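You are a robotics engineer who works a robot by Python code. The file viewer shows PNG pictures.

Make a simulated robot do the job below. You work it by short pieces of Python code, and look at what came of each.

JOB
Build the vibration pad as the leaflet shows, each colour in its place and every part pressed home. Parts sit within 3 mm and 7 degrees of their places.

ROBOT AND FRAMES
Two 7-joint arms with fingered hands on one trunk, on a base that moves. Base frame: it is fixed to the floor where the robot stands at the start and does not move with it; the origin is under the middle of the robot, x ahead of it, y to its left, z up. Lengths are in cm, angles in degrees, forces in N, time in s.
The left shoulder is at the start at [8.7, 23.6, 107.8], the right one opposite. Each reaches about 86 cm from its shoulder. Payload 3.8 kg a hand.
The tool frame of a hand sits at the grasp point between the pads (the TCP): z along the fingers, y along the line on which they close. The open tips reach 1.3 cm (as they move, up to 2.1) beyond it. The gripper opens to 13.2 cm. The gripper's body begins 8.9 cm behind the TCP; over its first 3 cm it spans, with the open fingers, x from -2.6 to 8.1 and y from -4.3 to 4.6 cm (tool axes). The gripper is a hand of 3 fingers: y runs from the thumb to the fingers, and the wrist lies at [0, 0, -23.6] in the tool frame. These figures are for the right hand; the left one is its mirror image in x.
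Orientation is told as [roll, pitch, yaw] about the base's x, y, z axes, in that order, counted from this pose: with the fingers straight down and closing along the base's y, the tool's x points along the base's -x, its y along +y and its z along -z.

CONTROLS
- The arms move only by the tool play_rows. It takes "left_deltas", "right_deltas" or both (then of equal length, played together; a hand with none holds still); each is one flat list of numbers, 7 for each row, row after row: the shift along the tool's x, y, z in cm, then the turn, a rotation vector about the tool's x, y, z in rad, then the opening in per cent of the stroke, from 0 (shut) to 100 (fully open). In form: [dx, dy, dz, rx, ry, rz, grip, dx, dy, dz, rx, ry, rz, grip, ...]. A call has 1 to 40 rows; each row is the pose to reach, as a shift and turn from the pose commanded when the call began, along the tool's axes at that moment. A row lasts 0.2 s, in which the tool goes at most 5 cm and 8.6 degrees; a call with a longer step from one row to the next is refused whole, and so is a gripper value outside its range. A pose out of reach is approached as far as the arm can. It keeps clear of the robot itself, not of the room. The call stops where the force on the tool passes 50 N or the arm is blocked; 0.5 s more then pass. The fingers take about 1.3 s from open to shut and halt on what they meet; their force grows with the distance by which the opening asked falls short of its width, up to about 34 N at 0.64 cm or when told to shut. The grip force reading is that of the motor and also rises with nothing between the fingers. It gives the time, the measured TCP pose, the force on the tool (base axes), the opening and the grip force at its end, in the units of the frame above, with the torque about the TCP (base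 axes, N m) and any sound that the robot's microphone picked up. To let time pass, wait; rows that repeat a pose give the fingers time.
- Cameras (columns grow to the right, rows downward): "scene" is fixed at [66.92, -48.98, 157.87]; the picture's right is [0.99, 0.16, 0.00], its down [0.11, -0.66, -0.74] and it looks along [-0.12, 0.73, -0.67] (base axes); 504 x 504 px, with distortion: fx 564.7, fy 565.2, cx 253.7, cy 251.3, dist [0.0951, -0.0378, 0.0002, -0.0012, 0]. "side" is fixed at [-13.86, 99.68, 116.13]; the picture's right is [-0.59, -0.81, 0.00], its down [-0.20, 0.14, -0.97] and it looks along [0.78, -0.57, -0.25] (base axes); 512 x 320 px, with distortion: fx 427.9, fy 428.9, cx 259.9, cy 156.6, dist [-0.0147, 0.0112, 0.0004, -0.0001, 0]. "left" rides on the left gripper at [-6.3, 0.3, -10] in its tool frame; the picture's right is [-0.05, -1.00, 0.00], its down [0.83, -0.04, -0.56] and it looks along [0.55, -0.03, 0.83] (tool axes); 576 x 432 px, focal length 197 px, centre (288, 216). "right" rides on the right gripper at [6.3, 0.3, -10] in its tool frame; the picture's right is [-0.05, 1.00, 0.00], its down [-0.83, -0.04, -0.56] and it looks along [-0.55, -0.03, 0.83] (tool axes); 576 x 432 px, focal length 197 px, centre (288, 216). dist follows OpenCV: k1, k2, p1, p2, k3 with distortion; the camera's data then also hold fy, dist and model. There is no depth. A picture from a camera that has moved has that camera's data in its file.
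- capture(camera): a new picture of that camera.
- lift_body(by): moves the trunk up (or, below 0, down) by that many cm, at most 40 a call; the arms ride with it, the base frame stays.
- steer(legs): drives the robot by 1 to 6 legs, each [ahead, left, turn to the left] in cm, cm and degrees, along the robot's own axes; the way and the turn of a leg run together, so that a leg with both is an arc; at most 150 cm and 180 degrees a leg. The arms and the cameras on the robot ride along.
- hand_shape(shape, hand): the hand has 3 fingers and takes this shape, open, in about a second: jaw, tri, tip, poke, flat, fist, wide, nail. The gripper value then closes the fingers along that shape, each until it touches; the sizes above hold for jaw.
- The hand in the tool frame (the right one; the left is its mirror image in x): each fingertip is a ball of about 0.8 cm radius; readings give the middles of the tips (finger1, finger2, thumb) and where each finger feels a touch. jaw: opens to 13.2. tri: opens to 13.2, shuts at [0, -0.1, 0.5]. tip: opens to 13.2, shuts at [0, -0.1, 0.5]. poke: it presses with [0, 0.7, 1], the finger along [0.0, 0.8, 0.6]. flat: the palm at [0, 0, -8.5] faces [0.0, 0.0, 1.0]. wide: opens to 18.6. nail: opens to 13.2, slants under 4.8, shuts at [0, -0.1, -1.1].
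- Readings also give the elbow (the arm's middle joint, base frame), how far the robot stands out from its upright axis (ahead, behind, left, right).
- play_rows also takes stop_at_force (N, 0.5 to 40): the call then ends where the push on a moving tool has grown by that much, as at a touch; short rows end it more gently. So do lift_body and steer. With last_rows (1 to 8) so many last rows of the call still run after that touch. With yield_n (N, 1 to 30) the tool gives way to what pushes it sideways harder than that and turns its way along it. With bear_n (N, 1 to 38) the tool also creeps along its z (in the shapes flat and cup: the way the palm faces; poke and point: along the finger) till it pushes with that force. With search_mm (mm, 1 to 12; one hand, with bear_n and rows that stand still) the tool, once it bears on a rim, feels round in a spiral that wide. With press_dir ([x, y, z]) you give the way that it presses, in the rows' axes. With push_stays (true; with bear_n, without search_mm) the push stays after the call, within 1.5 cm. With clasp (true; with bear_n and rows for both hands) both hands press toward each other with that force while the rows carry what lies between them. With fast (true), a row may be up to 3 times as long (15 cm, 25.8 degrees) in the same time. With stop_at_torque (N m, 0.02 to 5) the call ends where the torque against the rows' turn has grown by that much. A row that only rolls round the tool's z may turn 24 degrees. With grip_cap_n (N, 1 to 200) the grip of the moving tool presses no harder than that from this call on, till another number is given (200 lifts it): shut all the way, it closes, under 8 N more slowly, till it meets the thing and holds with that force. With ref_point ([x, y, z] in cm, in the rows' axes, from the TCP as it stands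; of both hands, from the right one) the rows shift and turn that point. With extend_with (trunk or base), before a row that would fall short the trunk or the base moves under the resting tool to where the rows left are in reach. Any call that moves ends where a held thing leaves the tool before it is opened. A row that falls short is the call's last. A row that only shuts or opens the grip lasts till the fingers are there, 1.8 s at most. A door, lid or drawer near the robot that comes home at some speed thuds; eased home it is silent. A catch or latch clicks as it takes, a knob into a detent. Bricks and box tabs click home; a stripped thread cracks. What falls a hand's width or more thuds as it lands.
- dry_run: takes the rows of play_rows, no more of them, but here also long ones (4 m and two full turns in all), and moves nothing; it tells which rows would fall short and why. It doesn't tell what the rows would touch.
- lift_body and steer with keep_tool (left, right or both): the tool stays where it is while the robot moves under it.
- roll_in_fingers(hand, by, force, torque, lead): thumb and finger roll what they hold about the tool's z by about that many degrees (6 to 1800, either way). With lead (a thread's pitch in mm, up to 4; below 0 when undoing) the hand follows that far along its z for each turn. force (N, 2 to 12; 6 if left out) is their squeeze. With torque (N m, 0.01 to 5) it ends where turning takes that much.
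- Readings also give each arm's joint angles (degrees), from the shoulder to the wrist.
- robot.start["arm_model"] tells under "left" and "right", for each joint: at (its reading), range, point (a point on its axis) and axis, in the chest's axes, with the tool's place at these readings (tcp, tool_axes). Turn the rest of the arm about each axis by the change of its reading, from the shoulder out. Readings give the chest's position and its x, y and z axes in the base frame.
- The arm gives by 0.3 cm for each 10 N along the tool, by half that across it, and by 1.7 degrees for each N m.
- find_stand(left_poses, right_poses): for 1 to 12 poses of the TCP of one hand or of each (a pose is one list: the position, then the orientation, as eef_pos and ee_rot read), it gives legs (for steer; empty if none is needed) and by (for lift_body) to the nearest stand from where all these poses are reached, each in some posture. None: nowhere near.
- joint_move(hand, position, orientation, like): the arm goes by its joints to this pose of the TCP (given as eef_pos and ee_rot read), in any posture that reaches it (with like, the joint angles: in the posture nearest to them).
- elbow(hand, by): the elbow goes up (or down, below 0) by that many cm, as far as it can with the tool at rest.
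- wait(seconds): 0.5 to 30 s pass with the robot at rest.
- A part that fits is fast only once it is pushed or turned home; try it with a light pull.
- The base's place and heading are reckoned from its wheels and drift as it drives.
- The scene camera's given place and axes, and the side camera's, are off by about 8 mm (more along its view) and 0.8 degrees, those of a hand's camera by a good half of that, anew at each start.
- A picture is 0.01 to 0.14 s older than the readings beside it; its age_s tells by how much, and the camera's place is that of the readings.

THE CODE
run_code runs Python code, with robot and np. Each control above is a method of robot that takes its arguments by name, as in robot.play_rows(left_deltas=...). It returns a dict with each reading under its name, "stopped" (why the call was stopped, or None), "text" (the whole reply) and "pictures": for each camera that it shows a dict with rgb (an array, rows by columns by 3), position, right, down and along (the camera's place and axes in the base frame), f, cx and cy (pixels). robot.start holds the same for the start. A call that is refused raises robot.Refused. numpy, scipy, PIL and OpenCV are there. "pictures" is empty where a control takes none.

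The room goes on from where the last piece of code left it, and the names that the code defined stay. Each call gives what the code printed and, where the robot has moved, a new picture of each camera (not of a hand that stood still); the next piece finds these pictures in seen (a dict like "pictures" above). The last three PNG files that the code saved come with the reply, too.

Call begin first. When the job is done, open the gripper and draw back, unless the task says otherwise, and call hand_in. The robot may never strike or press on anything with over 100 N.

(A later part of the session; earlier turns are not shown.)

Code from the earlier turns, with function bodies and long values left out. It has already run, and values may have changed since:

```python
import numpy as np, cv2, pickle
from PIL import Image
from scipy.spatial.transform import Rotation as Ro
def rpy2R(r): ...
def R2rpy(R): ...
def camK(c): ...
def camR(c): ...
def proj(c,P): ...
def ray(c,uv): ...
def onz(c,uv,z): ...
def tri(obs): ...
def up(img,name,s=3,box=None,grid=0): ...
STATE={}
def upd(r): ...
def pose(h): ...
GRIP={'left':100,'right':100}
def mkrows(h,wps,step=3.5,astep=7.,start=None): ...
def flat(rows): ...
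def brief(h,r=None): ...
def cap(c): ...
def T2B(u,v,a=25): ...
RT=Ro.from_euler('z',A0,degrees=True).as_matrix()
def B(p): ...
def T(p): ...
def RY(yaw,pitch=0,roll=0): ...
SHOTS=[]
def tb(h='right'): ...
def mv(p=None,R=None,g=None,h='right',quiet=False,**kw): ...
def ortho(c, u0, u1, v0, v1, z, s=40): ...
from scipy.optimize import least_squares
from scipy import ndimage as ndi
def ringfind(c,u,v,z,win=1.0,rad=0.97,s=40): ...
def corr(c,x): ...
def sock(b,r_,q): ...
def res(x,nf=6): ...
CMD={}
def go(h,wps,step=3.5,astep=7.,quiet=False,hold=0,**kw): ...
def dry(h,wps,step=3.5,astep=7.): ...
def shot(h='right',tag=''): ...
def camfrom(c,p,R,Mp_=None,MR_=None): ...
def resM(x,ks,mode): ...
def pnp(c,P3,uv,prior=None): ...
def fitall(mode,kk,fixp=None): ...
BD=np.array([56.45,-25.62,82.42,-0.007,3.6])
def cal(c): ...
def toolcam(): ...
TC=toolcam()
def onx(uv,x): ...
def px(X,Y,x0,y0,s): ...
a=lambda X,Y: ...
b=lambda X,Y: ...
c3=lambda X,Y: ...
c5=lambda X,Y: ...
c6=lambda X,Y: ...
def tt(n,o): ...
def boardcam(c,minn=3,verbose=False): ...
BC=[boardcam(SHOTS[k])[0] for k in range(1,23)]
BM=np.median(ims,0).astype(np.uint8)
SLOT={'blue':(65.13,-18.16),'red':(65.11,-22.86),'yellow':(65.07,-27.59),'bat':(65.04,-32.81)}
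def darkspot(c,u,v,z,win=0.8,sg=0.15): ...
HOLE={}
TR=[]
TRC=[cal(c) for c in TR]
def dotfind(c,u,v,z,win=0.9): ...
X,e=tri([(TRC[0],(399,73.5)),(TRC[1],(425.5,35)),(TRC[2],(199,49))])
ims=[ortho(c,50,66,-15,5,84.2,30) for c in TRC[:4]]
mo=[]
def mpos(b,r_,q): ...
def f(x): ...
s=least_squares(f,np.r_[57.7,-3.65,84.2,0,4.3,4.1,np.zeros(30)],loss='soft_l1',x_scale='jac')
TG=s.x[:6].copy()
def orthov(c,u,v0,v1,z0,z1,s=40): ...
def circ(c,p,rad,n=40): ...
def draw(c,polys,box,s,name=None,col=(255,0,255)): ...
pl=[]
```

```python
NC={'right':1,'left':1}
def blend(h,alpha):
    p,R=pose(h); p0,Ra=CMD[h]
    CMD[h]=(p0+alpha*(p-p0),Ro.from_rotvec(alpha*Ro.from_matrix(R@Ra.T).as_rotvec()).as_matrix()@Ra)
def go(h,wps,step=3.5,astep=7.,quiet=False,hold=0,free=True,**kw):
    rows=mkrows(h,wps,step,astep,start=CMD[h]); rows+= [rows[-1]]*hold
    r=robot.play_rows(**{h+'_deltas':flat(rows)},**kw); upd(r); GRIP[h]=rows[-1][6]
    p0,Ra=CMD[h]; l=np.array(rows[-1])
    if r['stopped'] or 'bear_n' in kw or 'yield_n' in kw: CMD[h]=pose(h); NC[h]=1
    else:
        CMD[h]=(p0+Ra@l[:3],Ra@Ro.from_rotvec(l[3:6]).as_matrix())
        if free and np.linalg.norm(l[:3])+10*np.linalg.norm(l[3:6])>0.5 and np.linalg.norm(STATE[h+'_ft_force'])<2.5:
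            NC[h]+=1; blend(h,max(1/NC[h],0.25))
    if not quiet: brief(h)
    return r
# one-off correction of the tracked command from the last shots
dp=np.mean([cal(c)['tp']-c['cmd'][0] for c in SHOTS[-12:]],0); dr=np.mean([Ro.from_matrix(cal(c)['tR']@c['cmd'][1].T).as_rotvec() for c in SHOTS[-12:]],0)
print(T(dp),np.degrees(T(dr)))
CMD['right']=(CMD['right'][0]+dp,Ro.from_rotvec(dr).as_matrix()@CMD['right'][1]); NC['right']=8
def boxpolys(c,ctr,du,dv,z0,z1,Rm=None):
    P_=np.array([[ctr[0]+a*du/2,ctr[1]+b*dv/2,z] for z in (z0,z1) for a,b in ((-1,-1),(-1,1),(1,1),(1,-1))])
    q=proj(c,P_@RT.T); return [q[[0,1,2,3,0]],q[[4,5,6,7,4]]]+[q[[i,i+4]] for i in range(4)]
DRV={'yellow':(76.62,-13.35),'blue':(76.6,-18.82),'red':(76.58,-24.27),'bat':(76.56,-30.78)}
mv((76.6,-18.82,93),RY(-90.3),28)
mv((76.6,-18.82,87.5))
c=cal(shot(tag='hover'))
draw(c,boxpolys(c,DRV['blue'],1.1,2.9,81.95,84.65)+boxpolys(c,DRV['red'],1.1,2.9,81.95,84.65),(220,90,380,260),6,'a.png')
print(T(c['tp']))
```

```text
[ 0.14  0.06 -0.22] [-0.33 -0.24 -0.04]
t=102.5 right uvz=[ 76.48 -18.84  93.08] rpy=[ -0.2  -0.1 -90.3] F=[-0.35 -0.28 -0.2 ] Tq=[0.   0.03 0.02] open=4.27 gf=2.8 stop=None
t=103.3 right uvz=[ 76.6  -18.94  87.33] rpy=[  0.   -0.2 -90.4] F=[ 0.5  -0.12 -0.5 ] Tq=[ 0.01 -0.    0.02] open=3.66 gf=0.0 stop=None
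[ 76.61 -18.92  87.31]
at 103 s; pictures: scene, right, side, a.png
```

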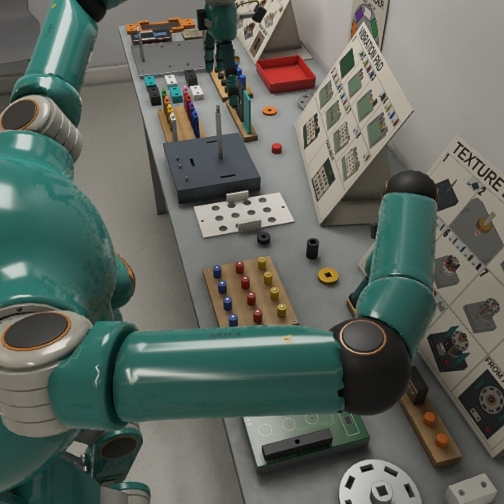

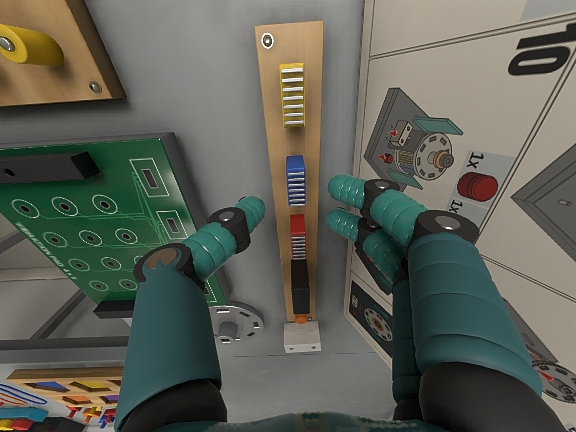

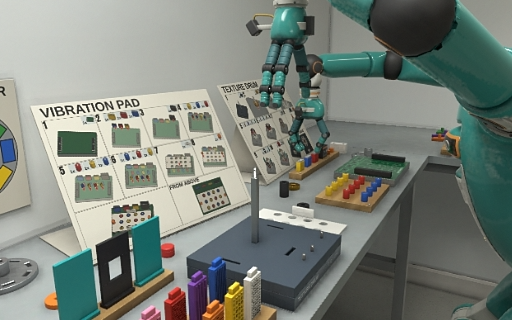

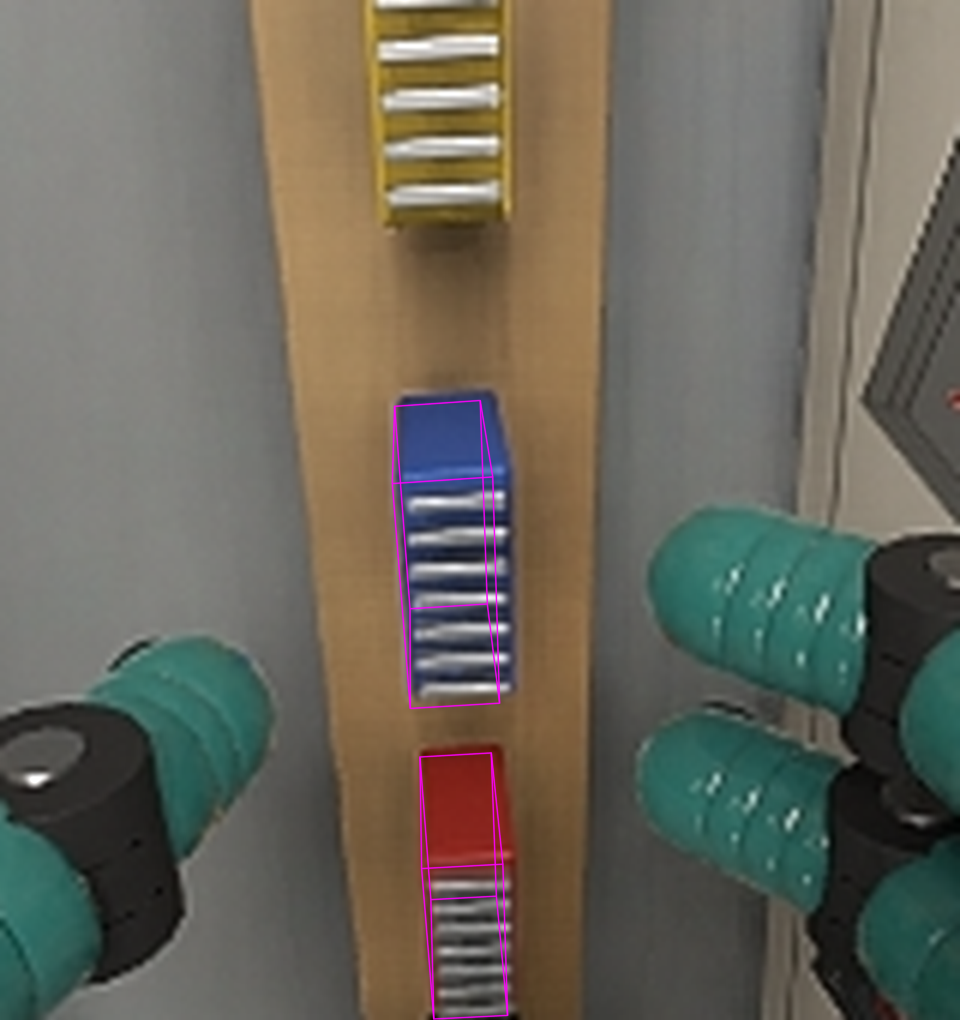

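```python
mv((76.66,-18.82,84.0),step=1.2,stop_at_force=6)
c=cal(shot(tag='pregrasp')); PG=c
def toolbox(ctr,dx,dy,z0,z1,cam=None):
    P_=np.array([[ctr[0]+a*dx/2,ctr[1]+b*dy/2,z] for z in (z0,z1) for a,b in ((-1,-1),(-1,1),(1,1),(1,-1))])
    q=proj(TC if cam is None else cam,P_); return [q[[0,1,2,3,0]],q[[4,5,6,7,4]]]+[q[[i,i+4]] for i in range(4)]
draw(c,toolbox((0,0),2.9,1.25,2.05,-0.65),(240,140,360,260),8,'a.png')
```

```text
t=105.1 right uvz=[ 76.61 -18.79  83.9 ] rpy=[ -0.1  -0.2 -90.4] F=[ 0.64 -0.52 -0.2 ] Tq=[-0.02 -0.01  0.  ] open=3.65 gf=0.0 stop=None
at 105 s; pictures: scene, right, side, a.png
```

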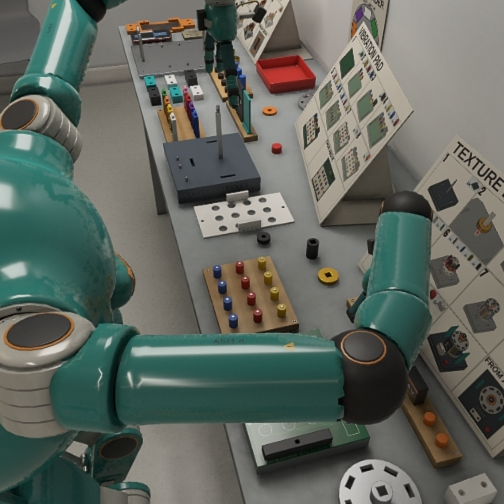

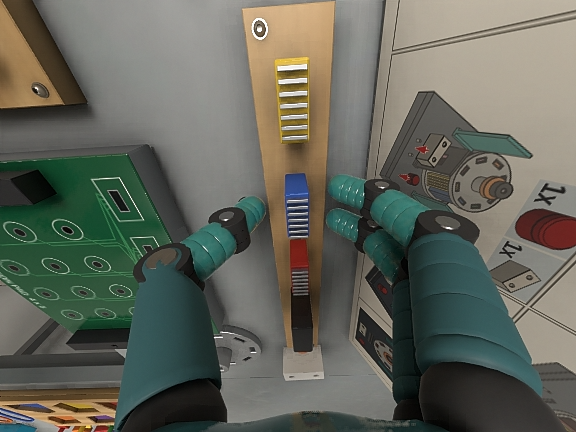

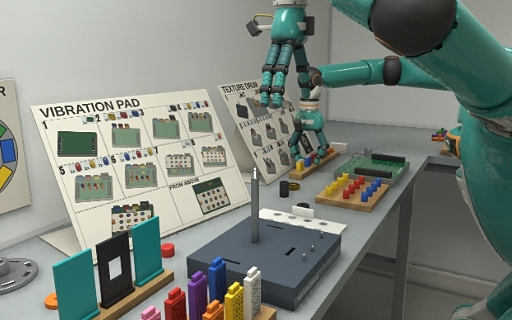

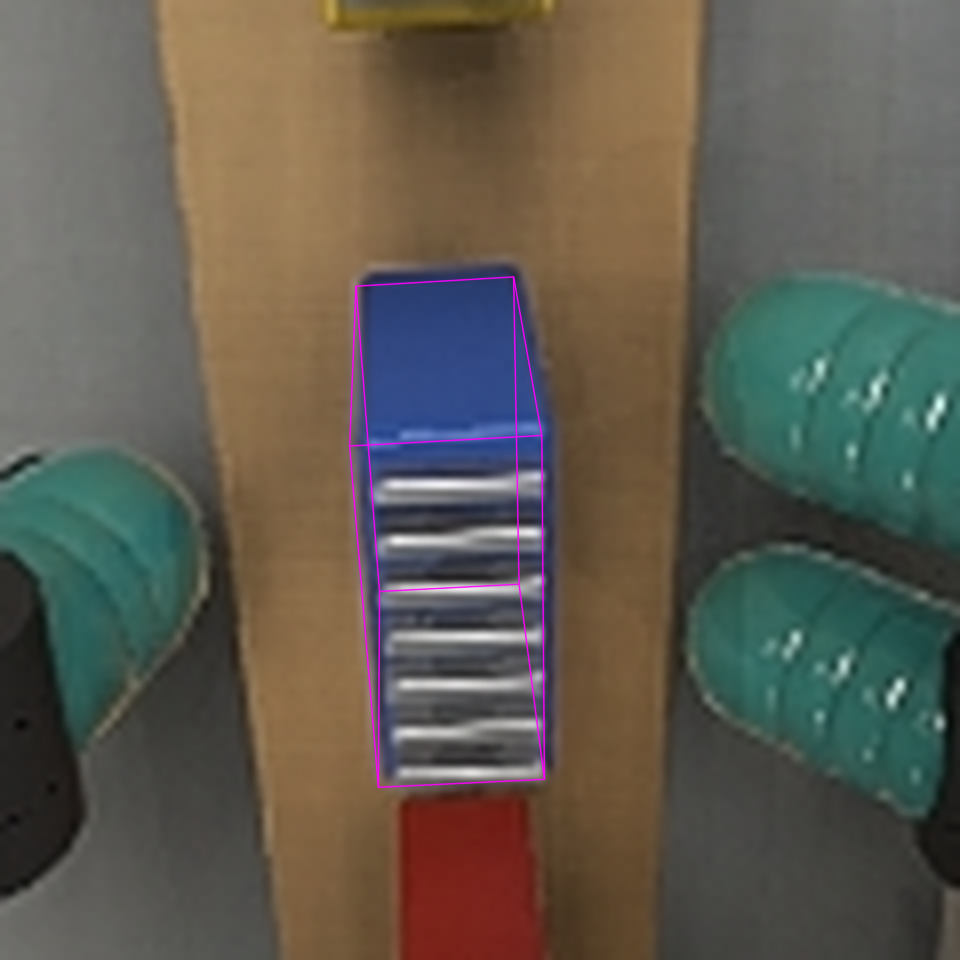

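```python
def info(r,h='right',keys=('touch','sound','feel','heard','search','went')):
    for l in r['text'].split('\n'):
        k=l.split(':')[0]
        if l.startswith('left' if h=='right' else 'right'): continue
        if any(k.startswith(x) for x in ('time','trunk travel','robot x','stands out','chest')) or any(x in k for x in ('eef_pos','ee_rot','ft_force','wrist_torque','_opening','finger_force','_shape','joint angles','_elbow','joints allow')): continue
        print('   ',l)
mv((76.71,-18.8,84.0),g=15)
r=mv(g=0,grip_cap_n=22,hold=1); info(r)
c1=cal(shot(tag='grasp'))
r=mv((76.71,-18.8,85.2),step=0.4,stop_at_force=12); info(r)
r=mv((76.71,-18.8,88),step=1); info(r)
c2=cal(shot(tag='lifted'))
Image.fromarray(np.hstack([draw(c,toolbox((0,0),2.9,1.25,2.05,-0.65),(250,150,345,260),7) for c in (c1,c2)])).save('a.png')
```

```text
t=106.4 right uvz=[ 76.66 -18.88  83.98] rpy=[ -0.1  -0.2 -90.4] F=[-0.21 -0.45  0.2 ] Tq=[ 0.02  0.02 -0.01] open=1.82 gf=0.2 stop=None
t=107.5 right uvz=[ 76.67 -18.87  84.01] rpy=[ -0.1  -0.2 -90.4] F=[-0.9  0.2  0.1] Tq=[-0.    0.01  0.03] open=0.83 gf=22.5 stop=None
    right_mean force: [0.2, -0.1, 0.28]
    right_fingertips: [[1.23, 1.16, 0.55], [-1.21, 1.17, 0.55], [0.04, -1.18, 0.36]]
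    right_touch: [[1.22, 0.61, 0.53], [-1.19, 0.61, 0.49], [-0.04, -0.61, 0.33]]
t=108.7 right uvz=[ 76.66 -18.74  85.16] rpy=[  0.   -0.2 -90.4] F=[-0.11 -0.72  0.2 ] Tq=[-0.01 -0.   -0.02] open=0.82 gf=21.6 stop=None
    right_fingertips: [[1.23, 1.16, 0.55], [-1.21, 1.17, 0.55], [0.04, -1.18, 0.36]]
    right_touch: [[1.11, 0.63, 0.49], [-1.26, 0.59, 0.47], [0.03, -0.67, 0.36]]
t=109.6 right uvz=[ 76.74 -18.74  88.04] rpy=[ -0.1  -0.2 -90.4] F=[ 0.08  0.4  -0.1 ] Tq=[-0.03  0.    0.01] open=0.82 gf=21.9 stop=None
    right_fingertips: [[1.23, 1.16, 0.55], [-1.21, 1.17, 0.55], [0.04, -1.18, 0.36]]
    right_touch: [[1.24, 0.59, 0.51], [-1.2, 0.62, 0.54], [0.05, -0.65, 0.4]]
at 110 s; pictures: scene, right, side, a.png
```

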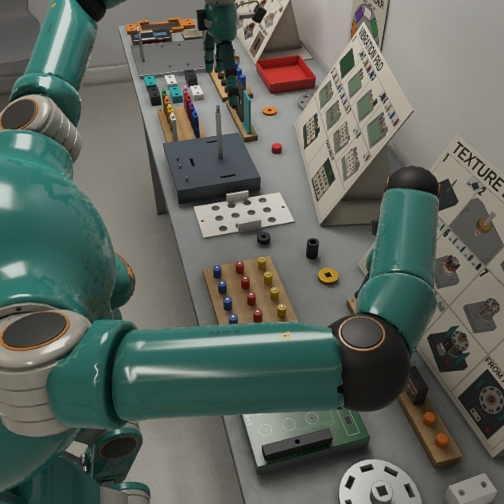

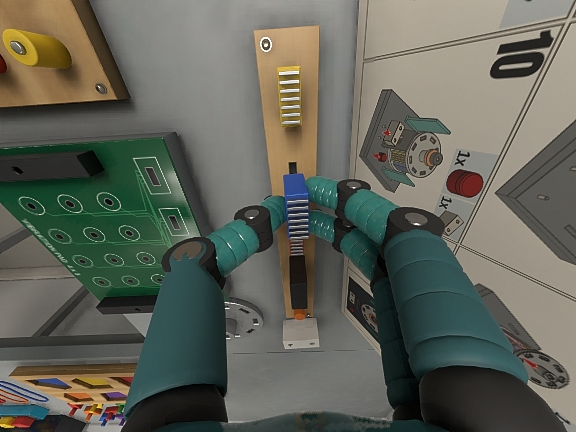

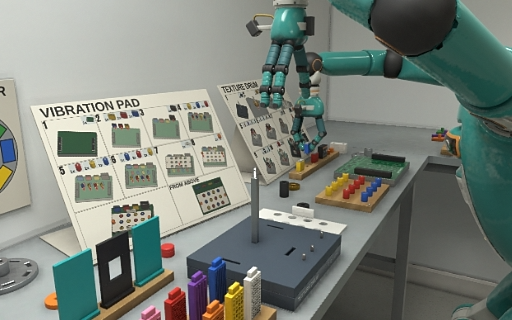

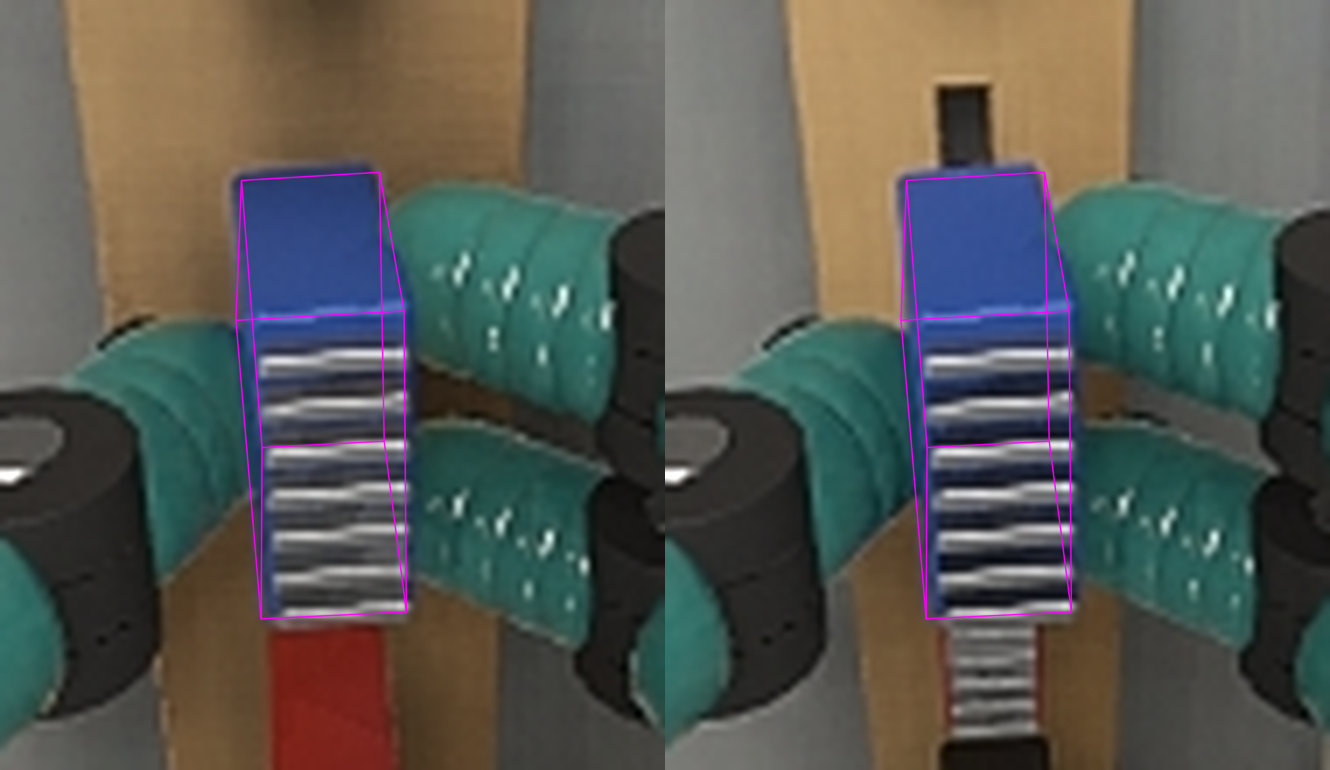

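```python
def hp(im):
    g=im.astype(np.float32); g=(g[...,0]+g[...,1]+g[...,2])/3
    return cv2.GaussianBlur(g,(0,0),2.2)-cv2.GaussianBlur(g,(0,0),8)
BMH=hp(BM)
PATCH=[(*sock(BD,r_,q)[:2],1.15,1.15) for r_ in range(3) for q in range(4)]
PATCH+=[(u,v,1.15,1.9) for u,v in SLOT.values()]
PATCH+=[(50.9,v,0.5,1.0) for v in (-22.5,-24.5,-26.5,-28.7)]
PATCH+=[(63.2,v,0.7,1.0) for v in (-21.5,-25,-28.7,-32.3)]
def boardcam2(c,thr=0.62,verbose=True,prior=(0.12,0.003),skip=()):
    c0=cal(c) if 'tp' not in c else c; cc=c0
    for it in range(2):
        O=ortho(cc,49,69,-37.6,-13.6,BD[2],55); OH=hp(O); P3=[];uv=[];used=[]
        w=22 if it==0 else 8
        for n,(u,v,hu,hv) in enumerate(PATCH):
            if n in skip: continue
            j=int(round((69-u)*55)); i=int(round((-13.6-v)*55)); a=int(hu*55); b=int(hv*55)
            if (O[j-a:j+a+1,i-b:i+b+1].sum(2)==0).mean()>0.05: continue
            m=cv2.matchTemplate(OH[j-a-w:j+a+w+1,i-b-w:i+b+w+1],BMH[j-a:j+a+1,i-b:i+b+1],cv2.TM_CCOEFF_NORMED)
            y,x=np.unravel_index(m.argmax(),m.shape)
            if m.max()<thr or y in(0,2*w) or x in (0,2*w): continue
            dy=(m[y-1,x]-m[y+1,x])/(2*(m[y-1,x]-2*m[y,x]+m[y+1,x])); dx=(m[y,x-1]-m[y,x+1])/(2*(m[y,x-1]-2*m[y,x]+m[y,x+1]))
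            u0=69-j/55; v0=-13.6-i/55
            P3.append(B([u0,v0,BD[2]])); uv.append(proj(cc,B([u0-(y+dy-w)/55,v0-(x+dx-w)/55,BD[2]]))[0]); used.append(n)
        if len(P3)<2:
            print('board fit: too few patches'); return c0
        cc,e=pnp(c0,np.array(P3),np.array(uv),prior=prior)
    # tool pose from camera pose
    Rt=camR(cc).T@camR(TC); cc['tR']=Rt; cc['tp']=cc['position']-Rt@TC['position']
    if verbose: print('patches',used,'rms',round(e,2),'tcp(vis)',T(cc['tp']),'rpy',R2rpy(RT.T@Rt),'vis-read',T(cc['tp']-c0['tp']))
    return cc
def inhand(c,pt): return T(c['tp']+c['tR']@np.array(pt))
Rd=RY(-90.35,0,0)
mv((65.15,-18.22,88),Rd); mv((65.15,-18.22,86.1),step=1,stop_at_force=5)
c=boardcam2(shot(tag='over'))
print('tab at',inhand(c,[0.06,-0.05,2.5]),SLOT['blue'])
draw(c,toolbox((0,0),2.9,1.25,2.05,-0.65)+boxpolys(c,SLOT['blue'],.55,1.5,82.42,82.42),(220,110,380,260),6,'a.png');
```

```text
t=110.9 right uvz=[ 65.11 -18.31  87.91] rpy=[  0.1  -0.1 -90.4] F=[-0.01  0.22 -0.7 ] Tq=[-0.   -0.01  0.01] open=0.83 gf=22.2 stop=None
t=112.0 right uvz=[ 65.01 -18.23  85.99] rpy=[ -0.1  -0.1 -90.3] F=[ 0.49  0.1  -1.2 ] Tq=[0. 0. 0.] open=0.83 gf=22.5 stop=None
patches [0, 2, 3, 4, 8, 9, 14, 15, 16, 17, 18, 21, 22, 23] rms 0.08 tcp(vis) [ 65.09 -18.27  86.09] rpy [ -0.04  -0.11 -90.14] vis-read [ 0.   -0.05  0.09]
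tab at [ 65.04 -18.21  83.59] (65.13, -18.16)
at 112 s; pictures: scene, right, side, a.png
```

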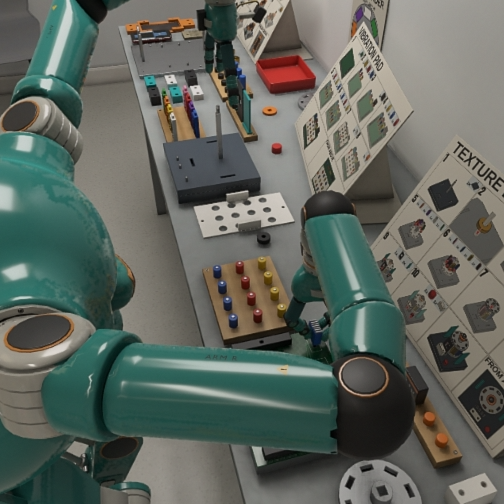

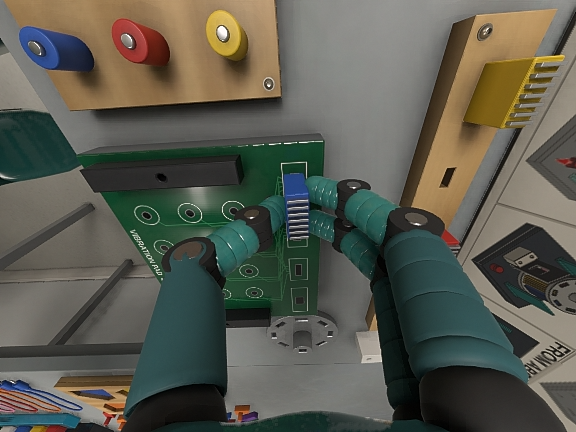

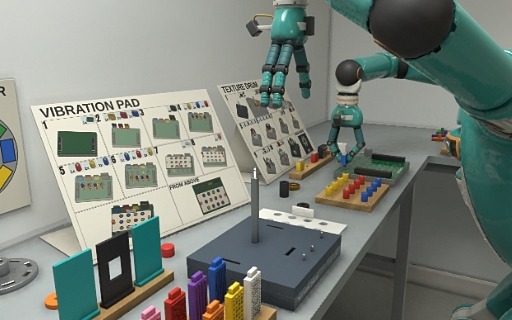

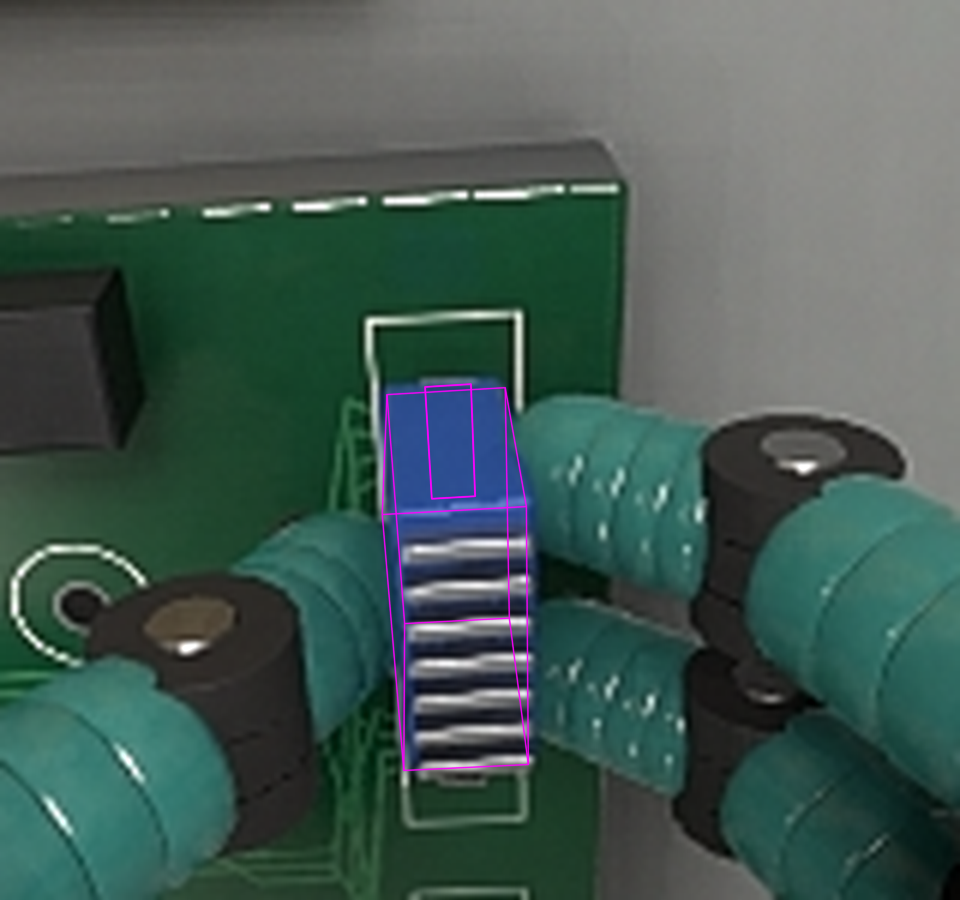

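```python
def rel(d,h='right',R=None,g=None,quiet=False,**kw):
    r=go(h,[(CMD[h][0]+B(d),R,g)],quiet=True,free=False,**kw)
    if not quiet: tb(h)
    return r
rel((0.09,0.05,-0.3))
c=boardcam2(shot(tag='over')); print('tab at',inhand(c,[0.06,-0.05,2.5]),SLOT['blue'])
r=rel((0,0,-1.35),step=0.1,stop_at_force=4); info(r)
c=boardcam2(shot(tag='touch')); print('tab at',inhand(c,[0.06,-0.05,2.05]),SLOT['blue'])
draw(c,toolbox((0,0),2.9,1.25,2.05,-0.65)+boxpolys(c,SLOT['blue'],1.25,3.0,82.42,82.42),(240,130,360,260),7,'a.png');
```

```text
t=112.5 right uvz=[ 65.15 -18.22  85.82] rpy=[ -0.1   0.  -90.3] F=[ 0.18 -0.08 -0.1 ] Tq=[-0.02 -0.02  0.01] open=0.83 gf=22.1 stop=None
patches [0, 2, 3, 4, 8, 9, 14, 15, 16, 17, 18, 21, 22, 23] rms 0.07 tcp(vis) [ 65.22 -18.19  85.88] rpy [ -0.06  -0.03 -90.16] vis-read [0.05 0.06 0.07]
tab at [ 65.17 -18.13  83.38] (65.13, -18.16)
t=115.0 right uvz=[ 65.21 -18.16  85.25] rpy=[ -0.1  -0.1 -90.3] F=[-0.48 -0.55  0.3 ] Tq=[-0.04  0.02 -0.02] open=0.9 gf=22.0 stop=stopped in row 10 (right hand): the force on the tool changed by as much as was asked; the commanded pose now lies on the row's line, as far along as the tool got
    right_fingertips: [[1.26, 1.08, 0.56], [-1.17, 1.07, 0.46], [0.04, -1.18, 0.36]]
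    right_touch: [[1.16, 0.58, 0.55], [-1.18, 0.61, 0.47], [0.04, -0.73, 0.45]]
    stopped in row 10 (right hand): the force on the tool changed by as much as was asked; the commanded pose now lies on the row's line, as far along as the tool got
patches [0, 2, 3, 4, 8, 9, 14, 15, 16, 17, 18, 21, 22, 23] rms 0.07 tcp(vis) [ 65.25 -18.12  85.31] rpy [ -0.03  -0.   -90.15] vis-read [0.   0.14 0.08]
tab at [ 65.2  -18.06  83.26] (65.13, -18.16)
at 115 s; pictures: scene, right, side, a.png
```

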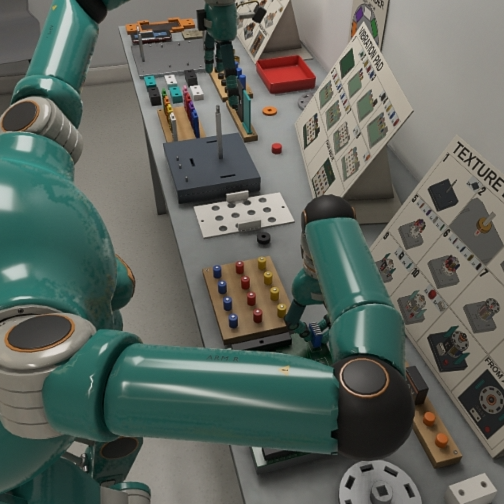

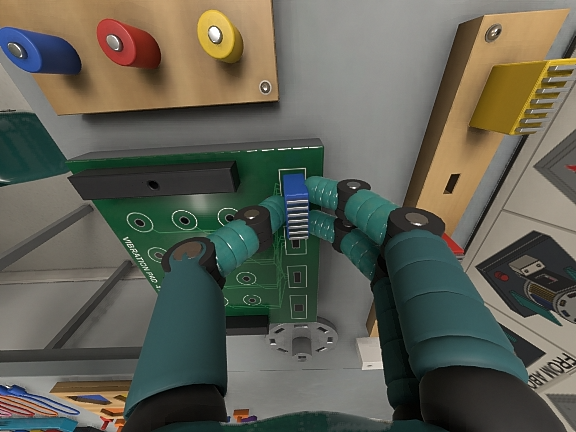

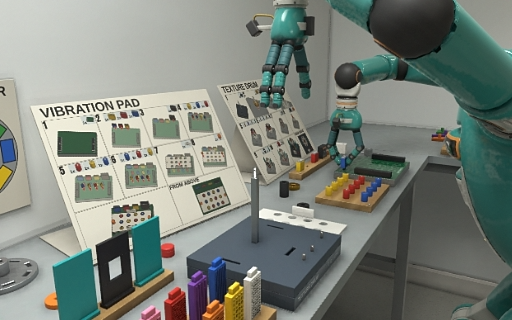

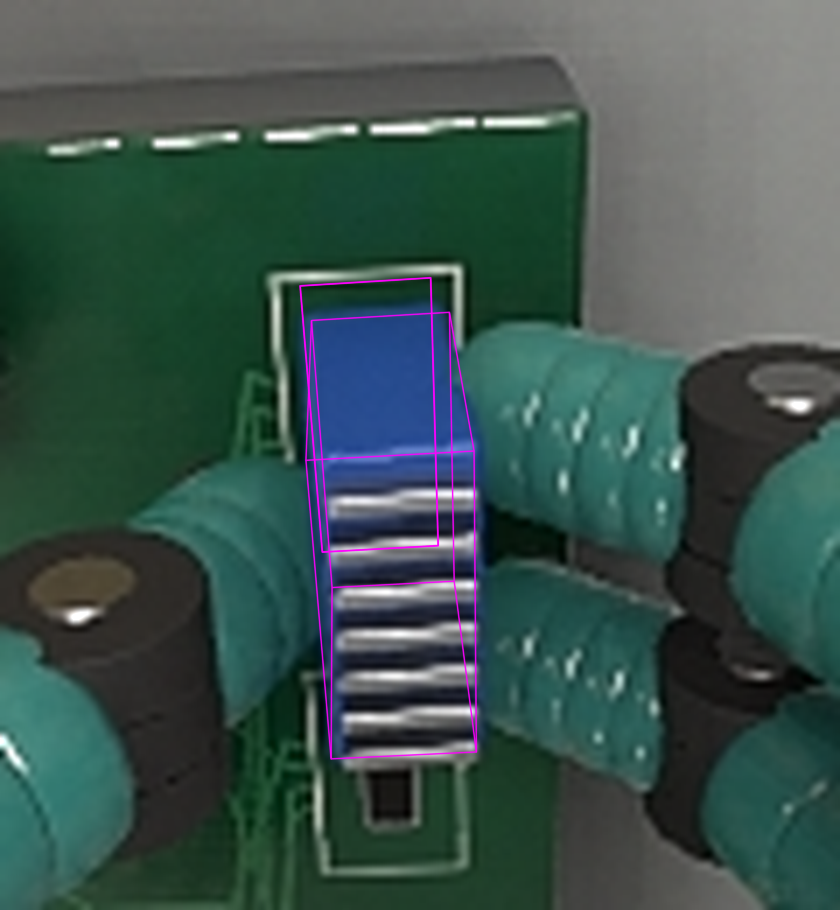

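```python
rel((-0.07,-0.09,0.12))
c=boardcam2(shot(tag='over')); print('tab at',inhand(c,[0.06,-0.05,2.85]),SLOT['blue'])
r=rel((0,0,-0.95),step=0.08,stop_at_force=4); info(r)
c=boardcam2(shot(tag='touch')); print('tab at',inhand(c,[0.06,-0.05,2.05]),SLOT['blue'])
draw(c,toolbox((0,0),2.9,1.25,2.05,-0.65)+boxpolys(c,SLOT['blue'],1.25,3.0,82.42,82.42),(240,130,360,260),7,'a.png');
```

```text
t=115.4 right uvz=[ 65.17 -18.17  85.42] rpy=[ -0.1   0.  -90.3] F=[-0.38  0.84 -0.7 ] Tq=[-0.02  0.01 -0.02] open=0.9 gf=21.7 stop=None
patches [0, 2, 3, 4, 8, 9, 14, 15, 16, 17, 18, 21, 22, 23] rms 0.1 tcp(vis) [ 65.23 -18.2   85.42] rpy [  0.01  -0.02 -90.13] vis-read [0.07 0.05 0.  ]
tab at [ 65.18 -18.14  82.57] (65.13, -18.16)
t=117.4 right uvz=[ 65.19 -18.17  85.08] rpy=[ -0.1   0.  -90.3] F=[-0.66 -0.24  0.7 ] Tq=[-0.01 -0.03 -0.02] open=0.9 gf=22.0 stop=stopped in row 7 (right hand): the force on the tool changed by as much as was asked; the commanded pose now lies on the row's line, as far along as the tool got
    right_fingertips: [[1.26, 1.08, 0.56], [-1.17, 1.07, 0.46], [0.04, -1.18, 0.36]]
    right_touch: [[1.24, 0.54, 0.52], [-1.26, 0.58, 0.5], [-0.04, -0.72, 0.37]]
    stopped in row 7 (right hand): the force on the tool changed by as much as was asked; the commanded pose now lies on the row's line, as far along as the tool got
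patches [0, 2, 3, 4, 8, 9, 14, 15, 16, 17, 18, 21, 22, 23] rms 0.06 tcp(vis) [ 65.24 -18.2   85.14] rpy [ -0.01  -0.01 -90.14] vis-read [0.01 0.03 0.08]
tab at [ 65.19 -18.14  83.09] (65.13, -18.16)
at 117 s; pictures: scene, side, a.png
```

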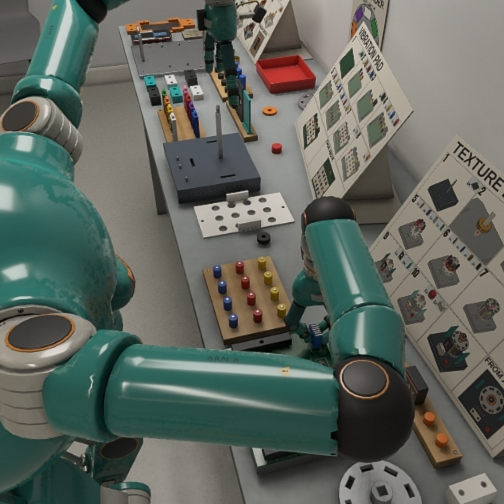

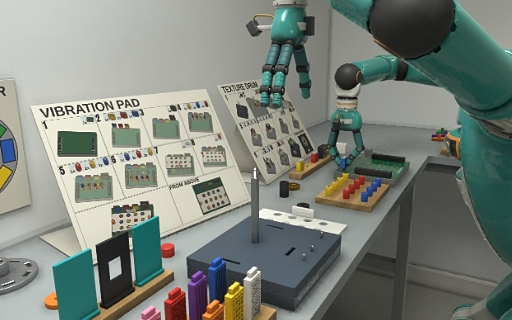

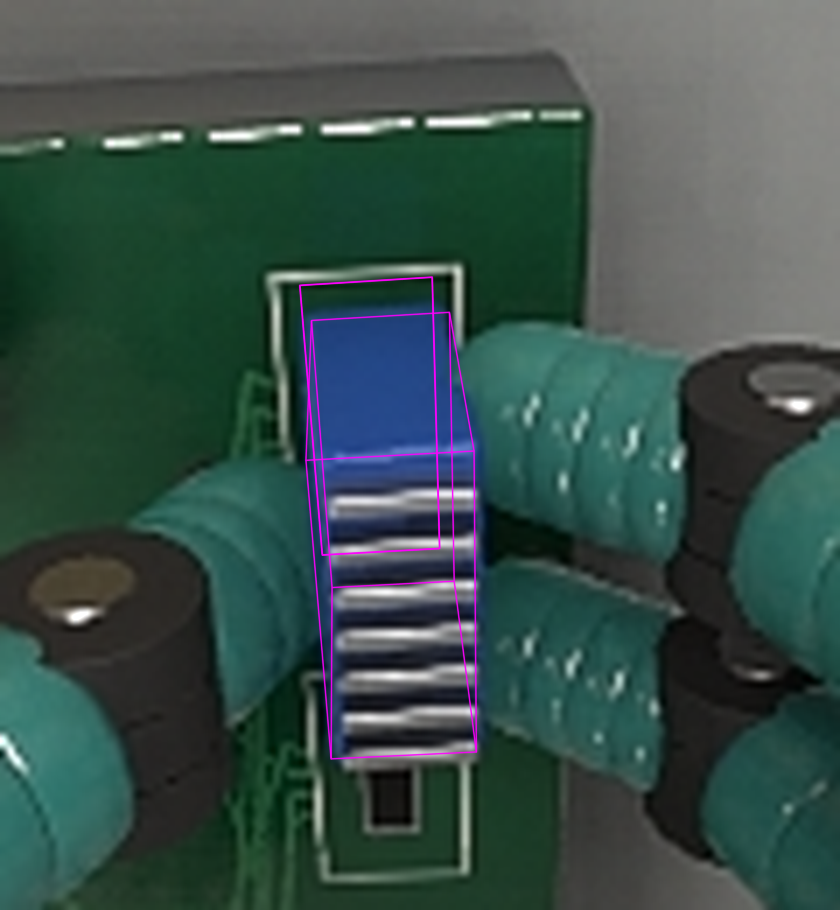

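```python
rel((-0.08,0,0.03))
r=rel((0,0,-0.85),step=0.08,stop_at_force=9); info(r)
c=boardcam2(shot(tag='touch')); print('bottom at',inhand(c,[0.06,-0.05,2.05]),SLOT['blue'])
draw(c,toolbox((0,0),2.9,1.25,2.05,-0.65)+boxpolys(c,SLOT['blue'],1.25,3.0,82.42,82.42),(240,130,360,260),7,'a.png');
```

```text
t=117.8 right uvz=[ 65.14 -18.16  85.09] rpy=[  0.   -0.1 -90.3] F=[ 1.98 -0.48 -0.3 ] Tq=[-0.02 -0.07  0.04] open=0.9 gf=21.9 stop=None
t=120.8 right uvz=[ 64.99 -18.24  84.66] rpy=[  0.1   0.1 -90.2] F=[ 0.39  0.37 -1.6 ] Tq=[-0.04 -0.01 -0.03] open=0.96 gf=21.7 stop=stopped in row 11 (right hand): the force on the tool changed by as much as was asked; the commanded pose now lies on the row's line, as far along as the tool got
    right_fingertips: [[1.29, 1.24, 0.53], [-1.18, 1.21, 0.5], [0.02, -1.19, 0.31]]
    right_touch: [[1.16, 0.62, 0.56], [-1.26, 0.57, 0.44], [0.03, -0.71, 0.45]]
    stopped in row 11 (right hand): the force on the tool changed by as much as was asked; the commanded pose now lies on the row's line, as far along as the tool got
patches [0, 2, 3, 4, 8, 9, 14, 15, 16, 17, 18, 19, 21, 22, 23] rms 0.09 tcp(vis) [ 65.19 -18.2   84.73] rpy [  0.19   0.05 -90.09] vis-read [ 0.1  -0.    0.03]
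bottom at [ 65.15 -18.14  82.68] (65.13, -18.16)
at 121 s; pictures: scene, right, side, a.png
```

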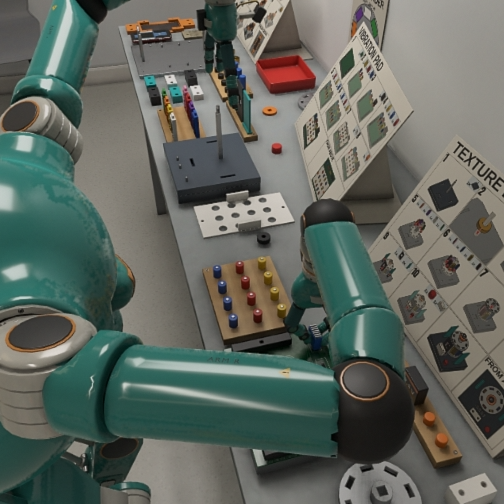

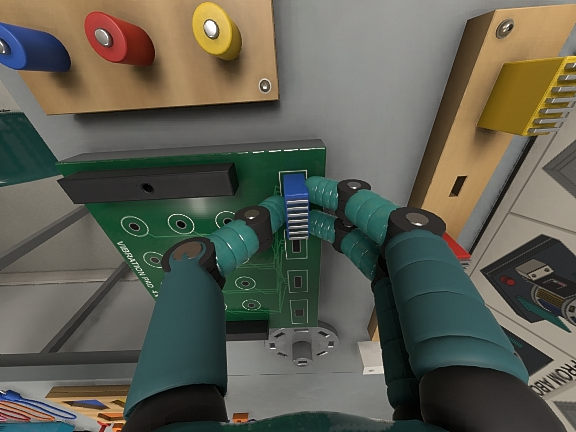

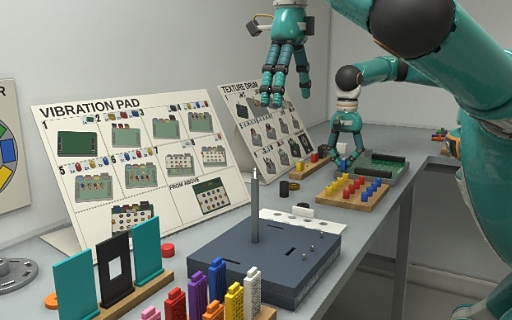

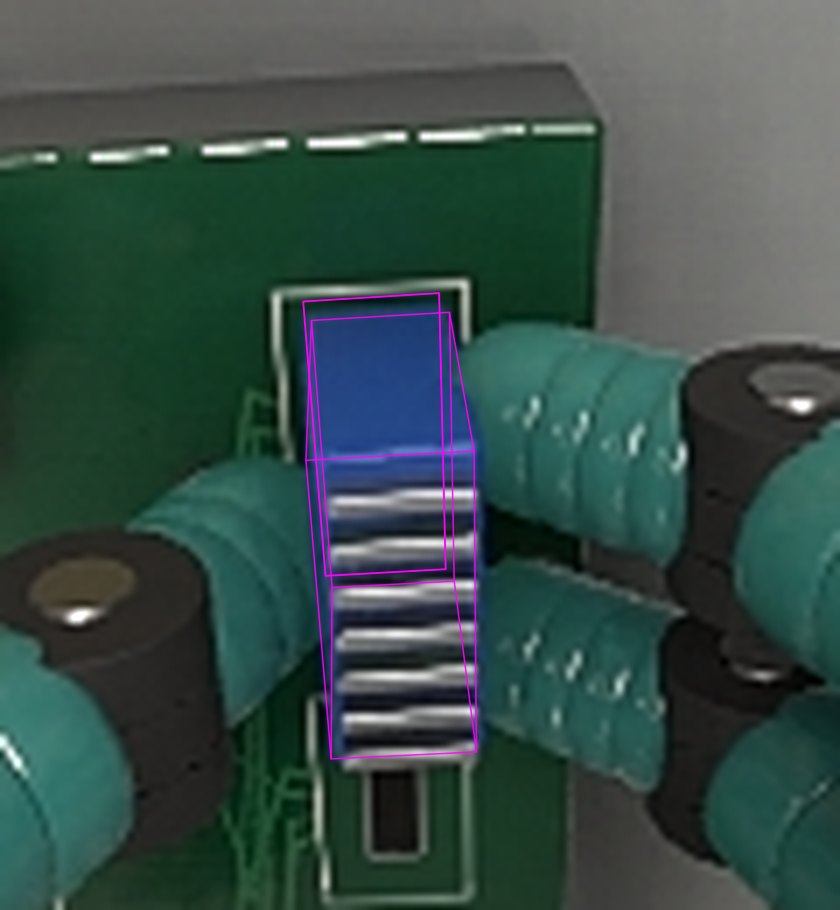

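```python
def bear(n,rows=8,h='right',**kw):
    r=robot.play_rows(**{h+'_deltas':[0,0,0,0,0,0,GRIP[h]]*rows},bear_n=n,**kw); upd(r); CMD[h]=pose(h); NC[h]=1; tb(h); info(r,h); return r
r=bear(15,10,grip_cap_n=30)
c=boardcam2(shot(tag='touch')); print('bottom at',inhand(c,[0.06,-0.05,2.05]),SLOT['blue'])
draw(c,toolbox((0,0),2.9,1.25,2.05,-0.65)+boxpolys(c,SLOT['blue'],1.25,3.0,82.42,82.42),(240,130,360,260),7,'a.png');
```

```text
t=122.9 right uvz=[ 65.16 -18.16  84.26] rpy=[  0.4   0.1 -90.3] F=[-2.63 -1.86 14.9 ] Tq=[-0.02 -0.04  0.04] open=0.97 gf=30.1 stop=None
    right_mean force: [-0.29, -2.44, 12.81]
    right_fingertips: [[1.19, 1.1, 0.54], [-1.19, 1.09, 0.51], [0.02, -1.19, 0.31]]
    right_touch: [[1.21, 0.56, 0.39], [-1.15, 0.57, 0.35], [-0.01, -0.7, 0.35]]
    heard: snap
patches [2, 3, 4, 8, 9, 13, 14, 15, 16, 17, 18, 19, 21, 22, 23] rms 0.11 tcp(vis) [ 65.16 -18.17  84.38] rpy [  0.48   0.07 -90.07] vis-read [-0.03  0.1   0.09]
bottom at [ 65.13 -18.1   82.33] (65.13, -18.16)
at 123 s; pictures: scene, right, side, a.png
```

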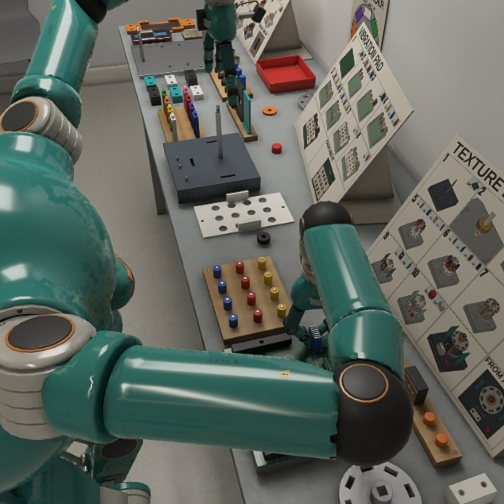

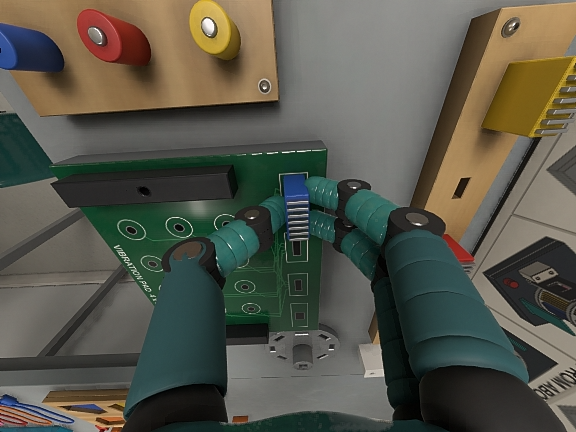

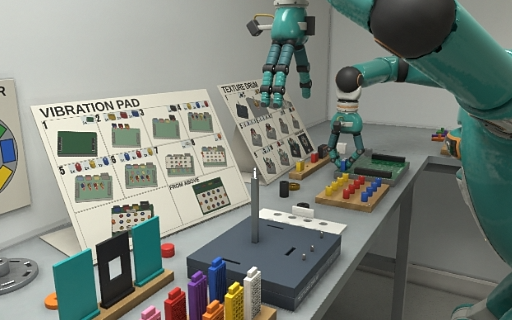

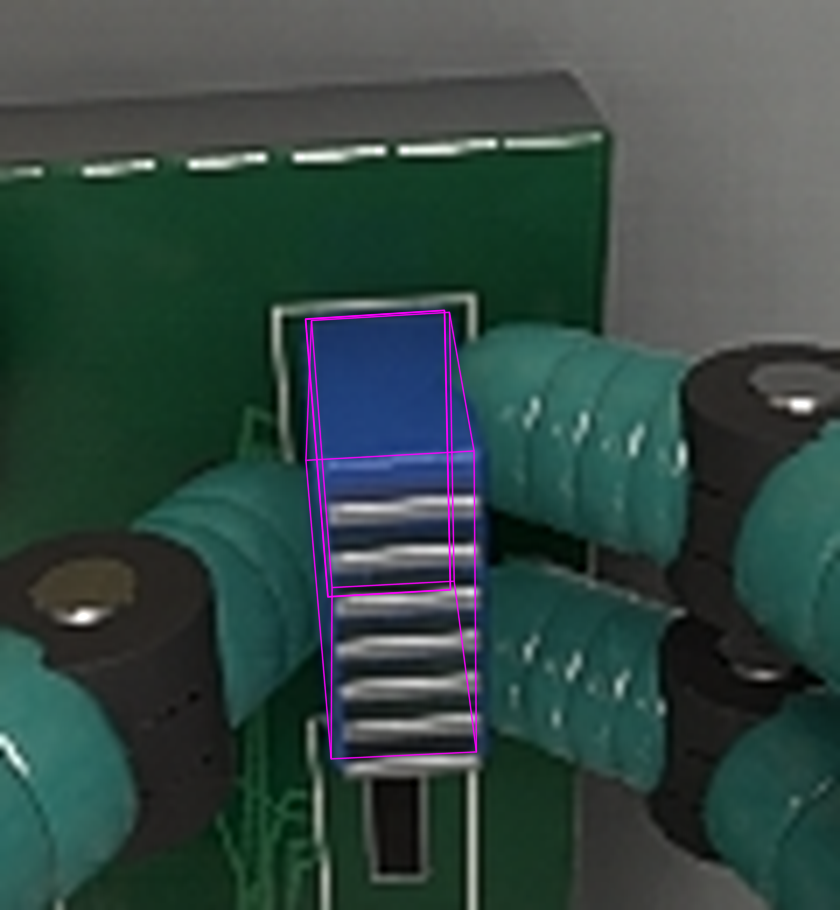

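```python
r=upd(robot.wait(seconds=0.5)); tb(); info(r); CMD['right']=pose('right')
for i in range(5):
    r=rel((0,0,0.07),hold=2); info(r)
    if STATE['right_ft_force'][2]<-2.5: break
```

```text
t=123.4 right uvz=[ 65.16 -18.16  84.26] rpy=[  0.4   0.1 -90.3] F=[-0.27 -3.18 14.8 ] Tq=[-0.03 -0.04  0.01] open=0.97 gf=30.5 stop=None
    right_mean force: [-0.56, -3.14, 14.79]
    right_fingertips: [[1.19, 1.1, 0.54], [-1.19, 1.09, 0.51], [0.02, -1.19, 0.31]]
    right_touch: [[1.15, 0.61, 0.39], [-1.22, 0.56, 0.35], [0.04, -0.67, 0.23]]
t=124.1 right uvz=[ 65.16 -18.16  84.27] rpy=[  0.4   0.1 -90.3] F=[-0.08 -1.84 13.7 ] Tq=[ 0.02 -0.05 -0.01] open=0.97 gf=29.9 stop=None
    right_mean force: [0.37, -2.75, 12.87]
    right_fingertips: [[1.19, 1.1, 0.54], [-1.19, 1.09, 0.51], [0.02, -1.19, 0.31]]
    right_touch: [[1.22, 0.6, 0.4], [-1.19, 0.64, 0.41], [0.0, -0.74, 0.23]]
t=124.8 right uvz=[ 65.16 -18.16  84.27] rpy=[  0.4   0.1 -90.3] F=[-0.04 -1.97 13.1 ] Tq=[-0.05 -0.08 -0.01] open=0.97 gf=29.6 stop=None
    right_mean force: [0.16, -2.43, 12.72]
    right_fingertips: [[1.19, 1.1, 0.54], [-1.19, 1.09, 0.51], [0.02, -1.19, 0.31]]
    right_touch: [[1.23, 0.6, 0.38], [-1.3, 0.62, 0.43], [0.0, -0.77, 0.34]]
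t=125.5 right uvz=[ 65.16 -18.16  84.28] rpy=[  0.4   0.1 -90.3] F=[ 0.26 -1.34  9.8 ] Tq=[-0.   -0.05  0.  ] open=0.96 gf=29.6 stop=None
    right_mean force: [0.08, -1.73, 10.42]
    right_fingertips: [[1.19, 1.1, 0.54], [-1.19, 1.09, 0.51], [0.02, -1.19, 0.31]]
    right_touch: [[1.2, 0.51, 0.41], [-1.22, 0.57, 0.24], [0.02, -0.76, 0.29]]
t=126.2 right uvz=[ 65.16 -18.17  84.29] rpy=[  0.3   0.2 -90.4] F=[-0.85 -1.81  8.2 ] Tq=[-0.01 -0.    0.01] open=0.96 gf=29.6 stop=None
    right_mean force: [-0.06, -1.95, 7.94]
    right_fingertips: [[1.19, 1.1, 0.54], [-1.19, 1.09, 0.51], [0.02, -1.19, 0.31]]
    right_touch: [[1.18, 0.66, 0.43], [-1.19, 0.55, 0.4], [-0.04, -0.69, 0.3]]
t=126.9 right uvz=[ 65.16 -18.17  84.29] rpy=[  0.3   0.2 -90.4] F=[-1.62 -1.34  7.8 ] Tq=[-0.02 -0.06  0.03] open=0.96 gf=30.0 stop=None
    right_mean force: [0.19, -1.5, 8.1]
    right_fingertips: [[1.19, 1.1, 0.54], [-1.19, 1.09, 0.51], [0.02, -1.19, 0.31]]
    right_touch: [[1.26, 0.63, 0.38], [-1.21, 0.65, 0.4], [0.02, -0.67, 0.29]]
at 127 s; pictures: scene, side
```

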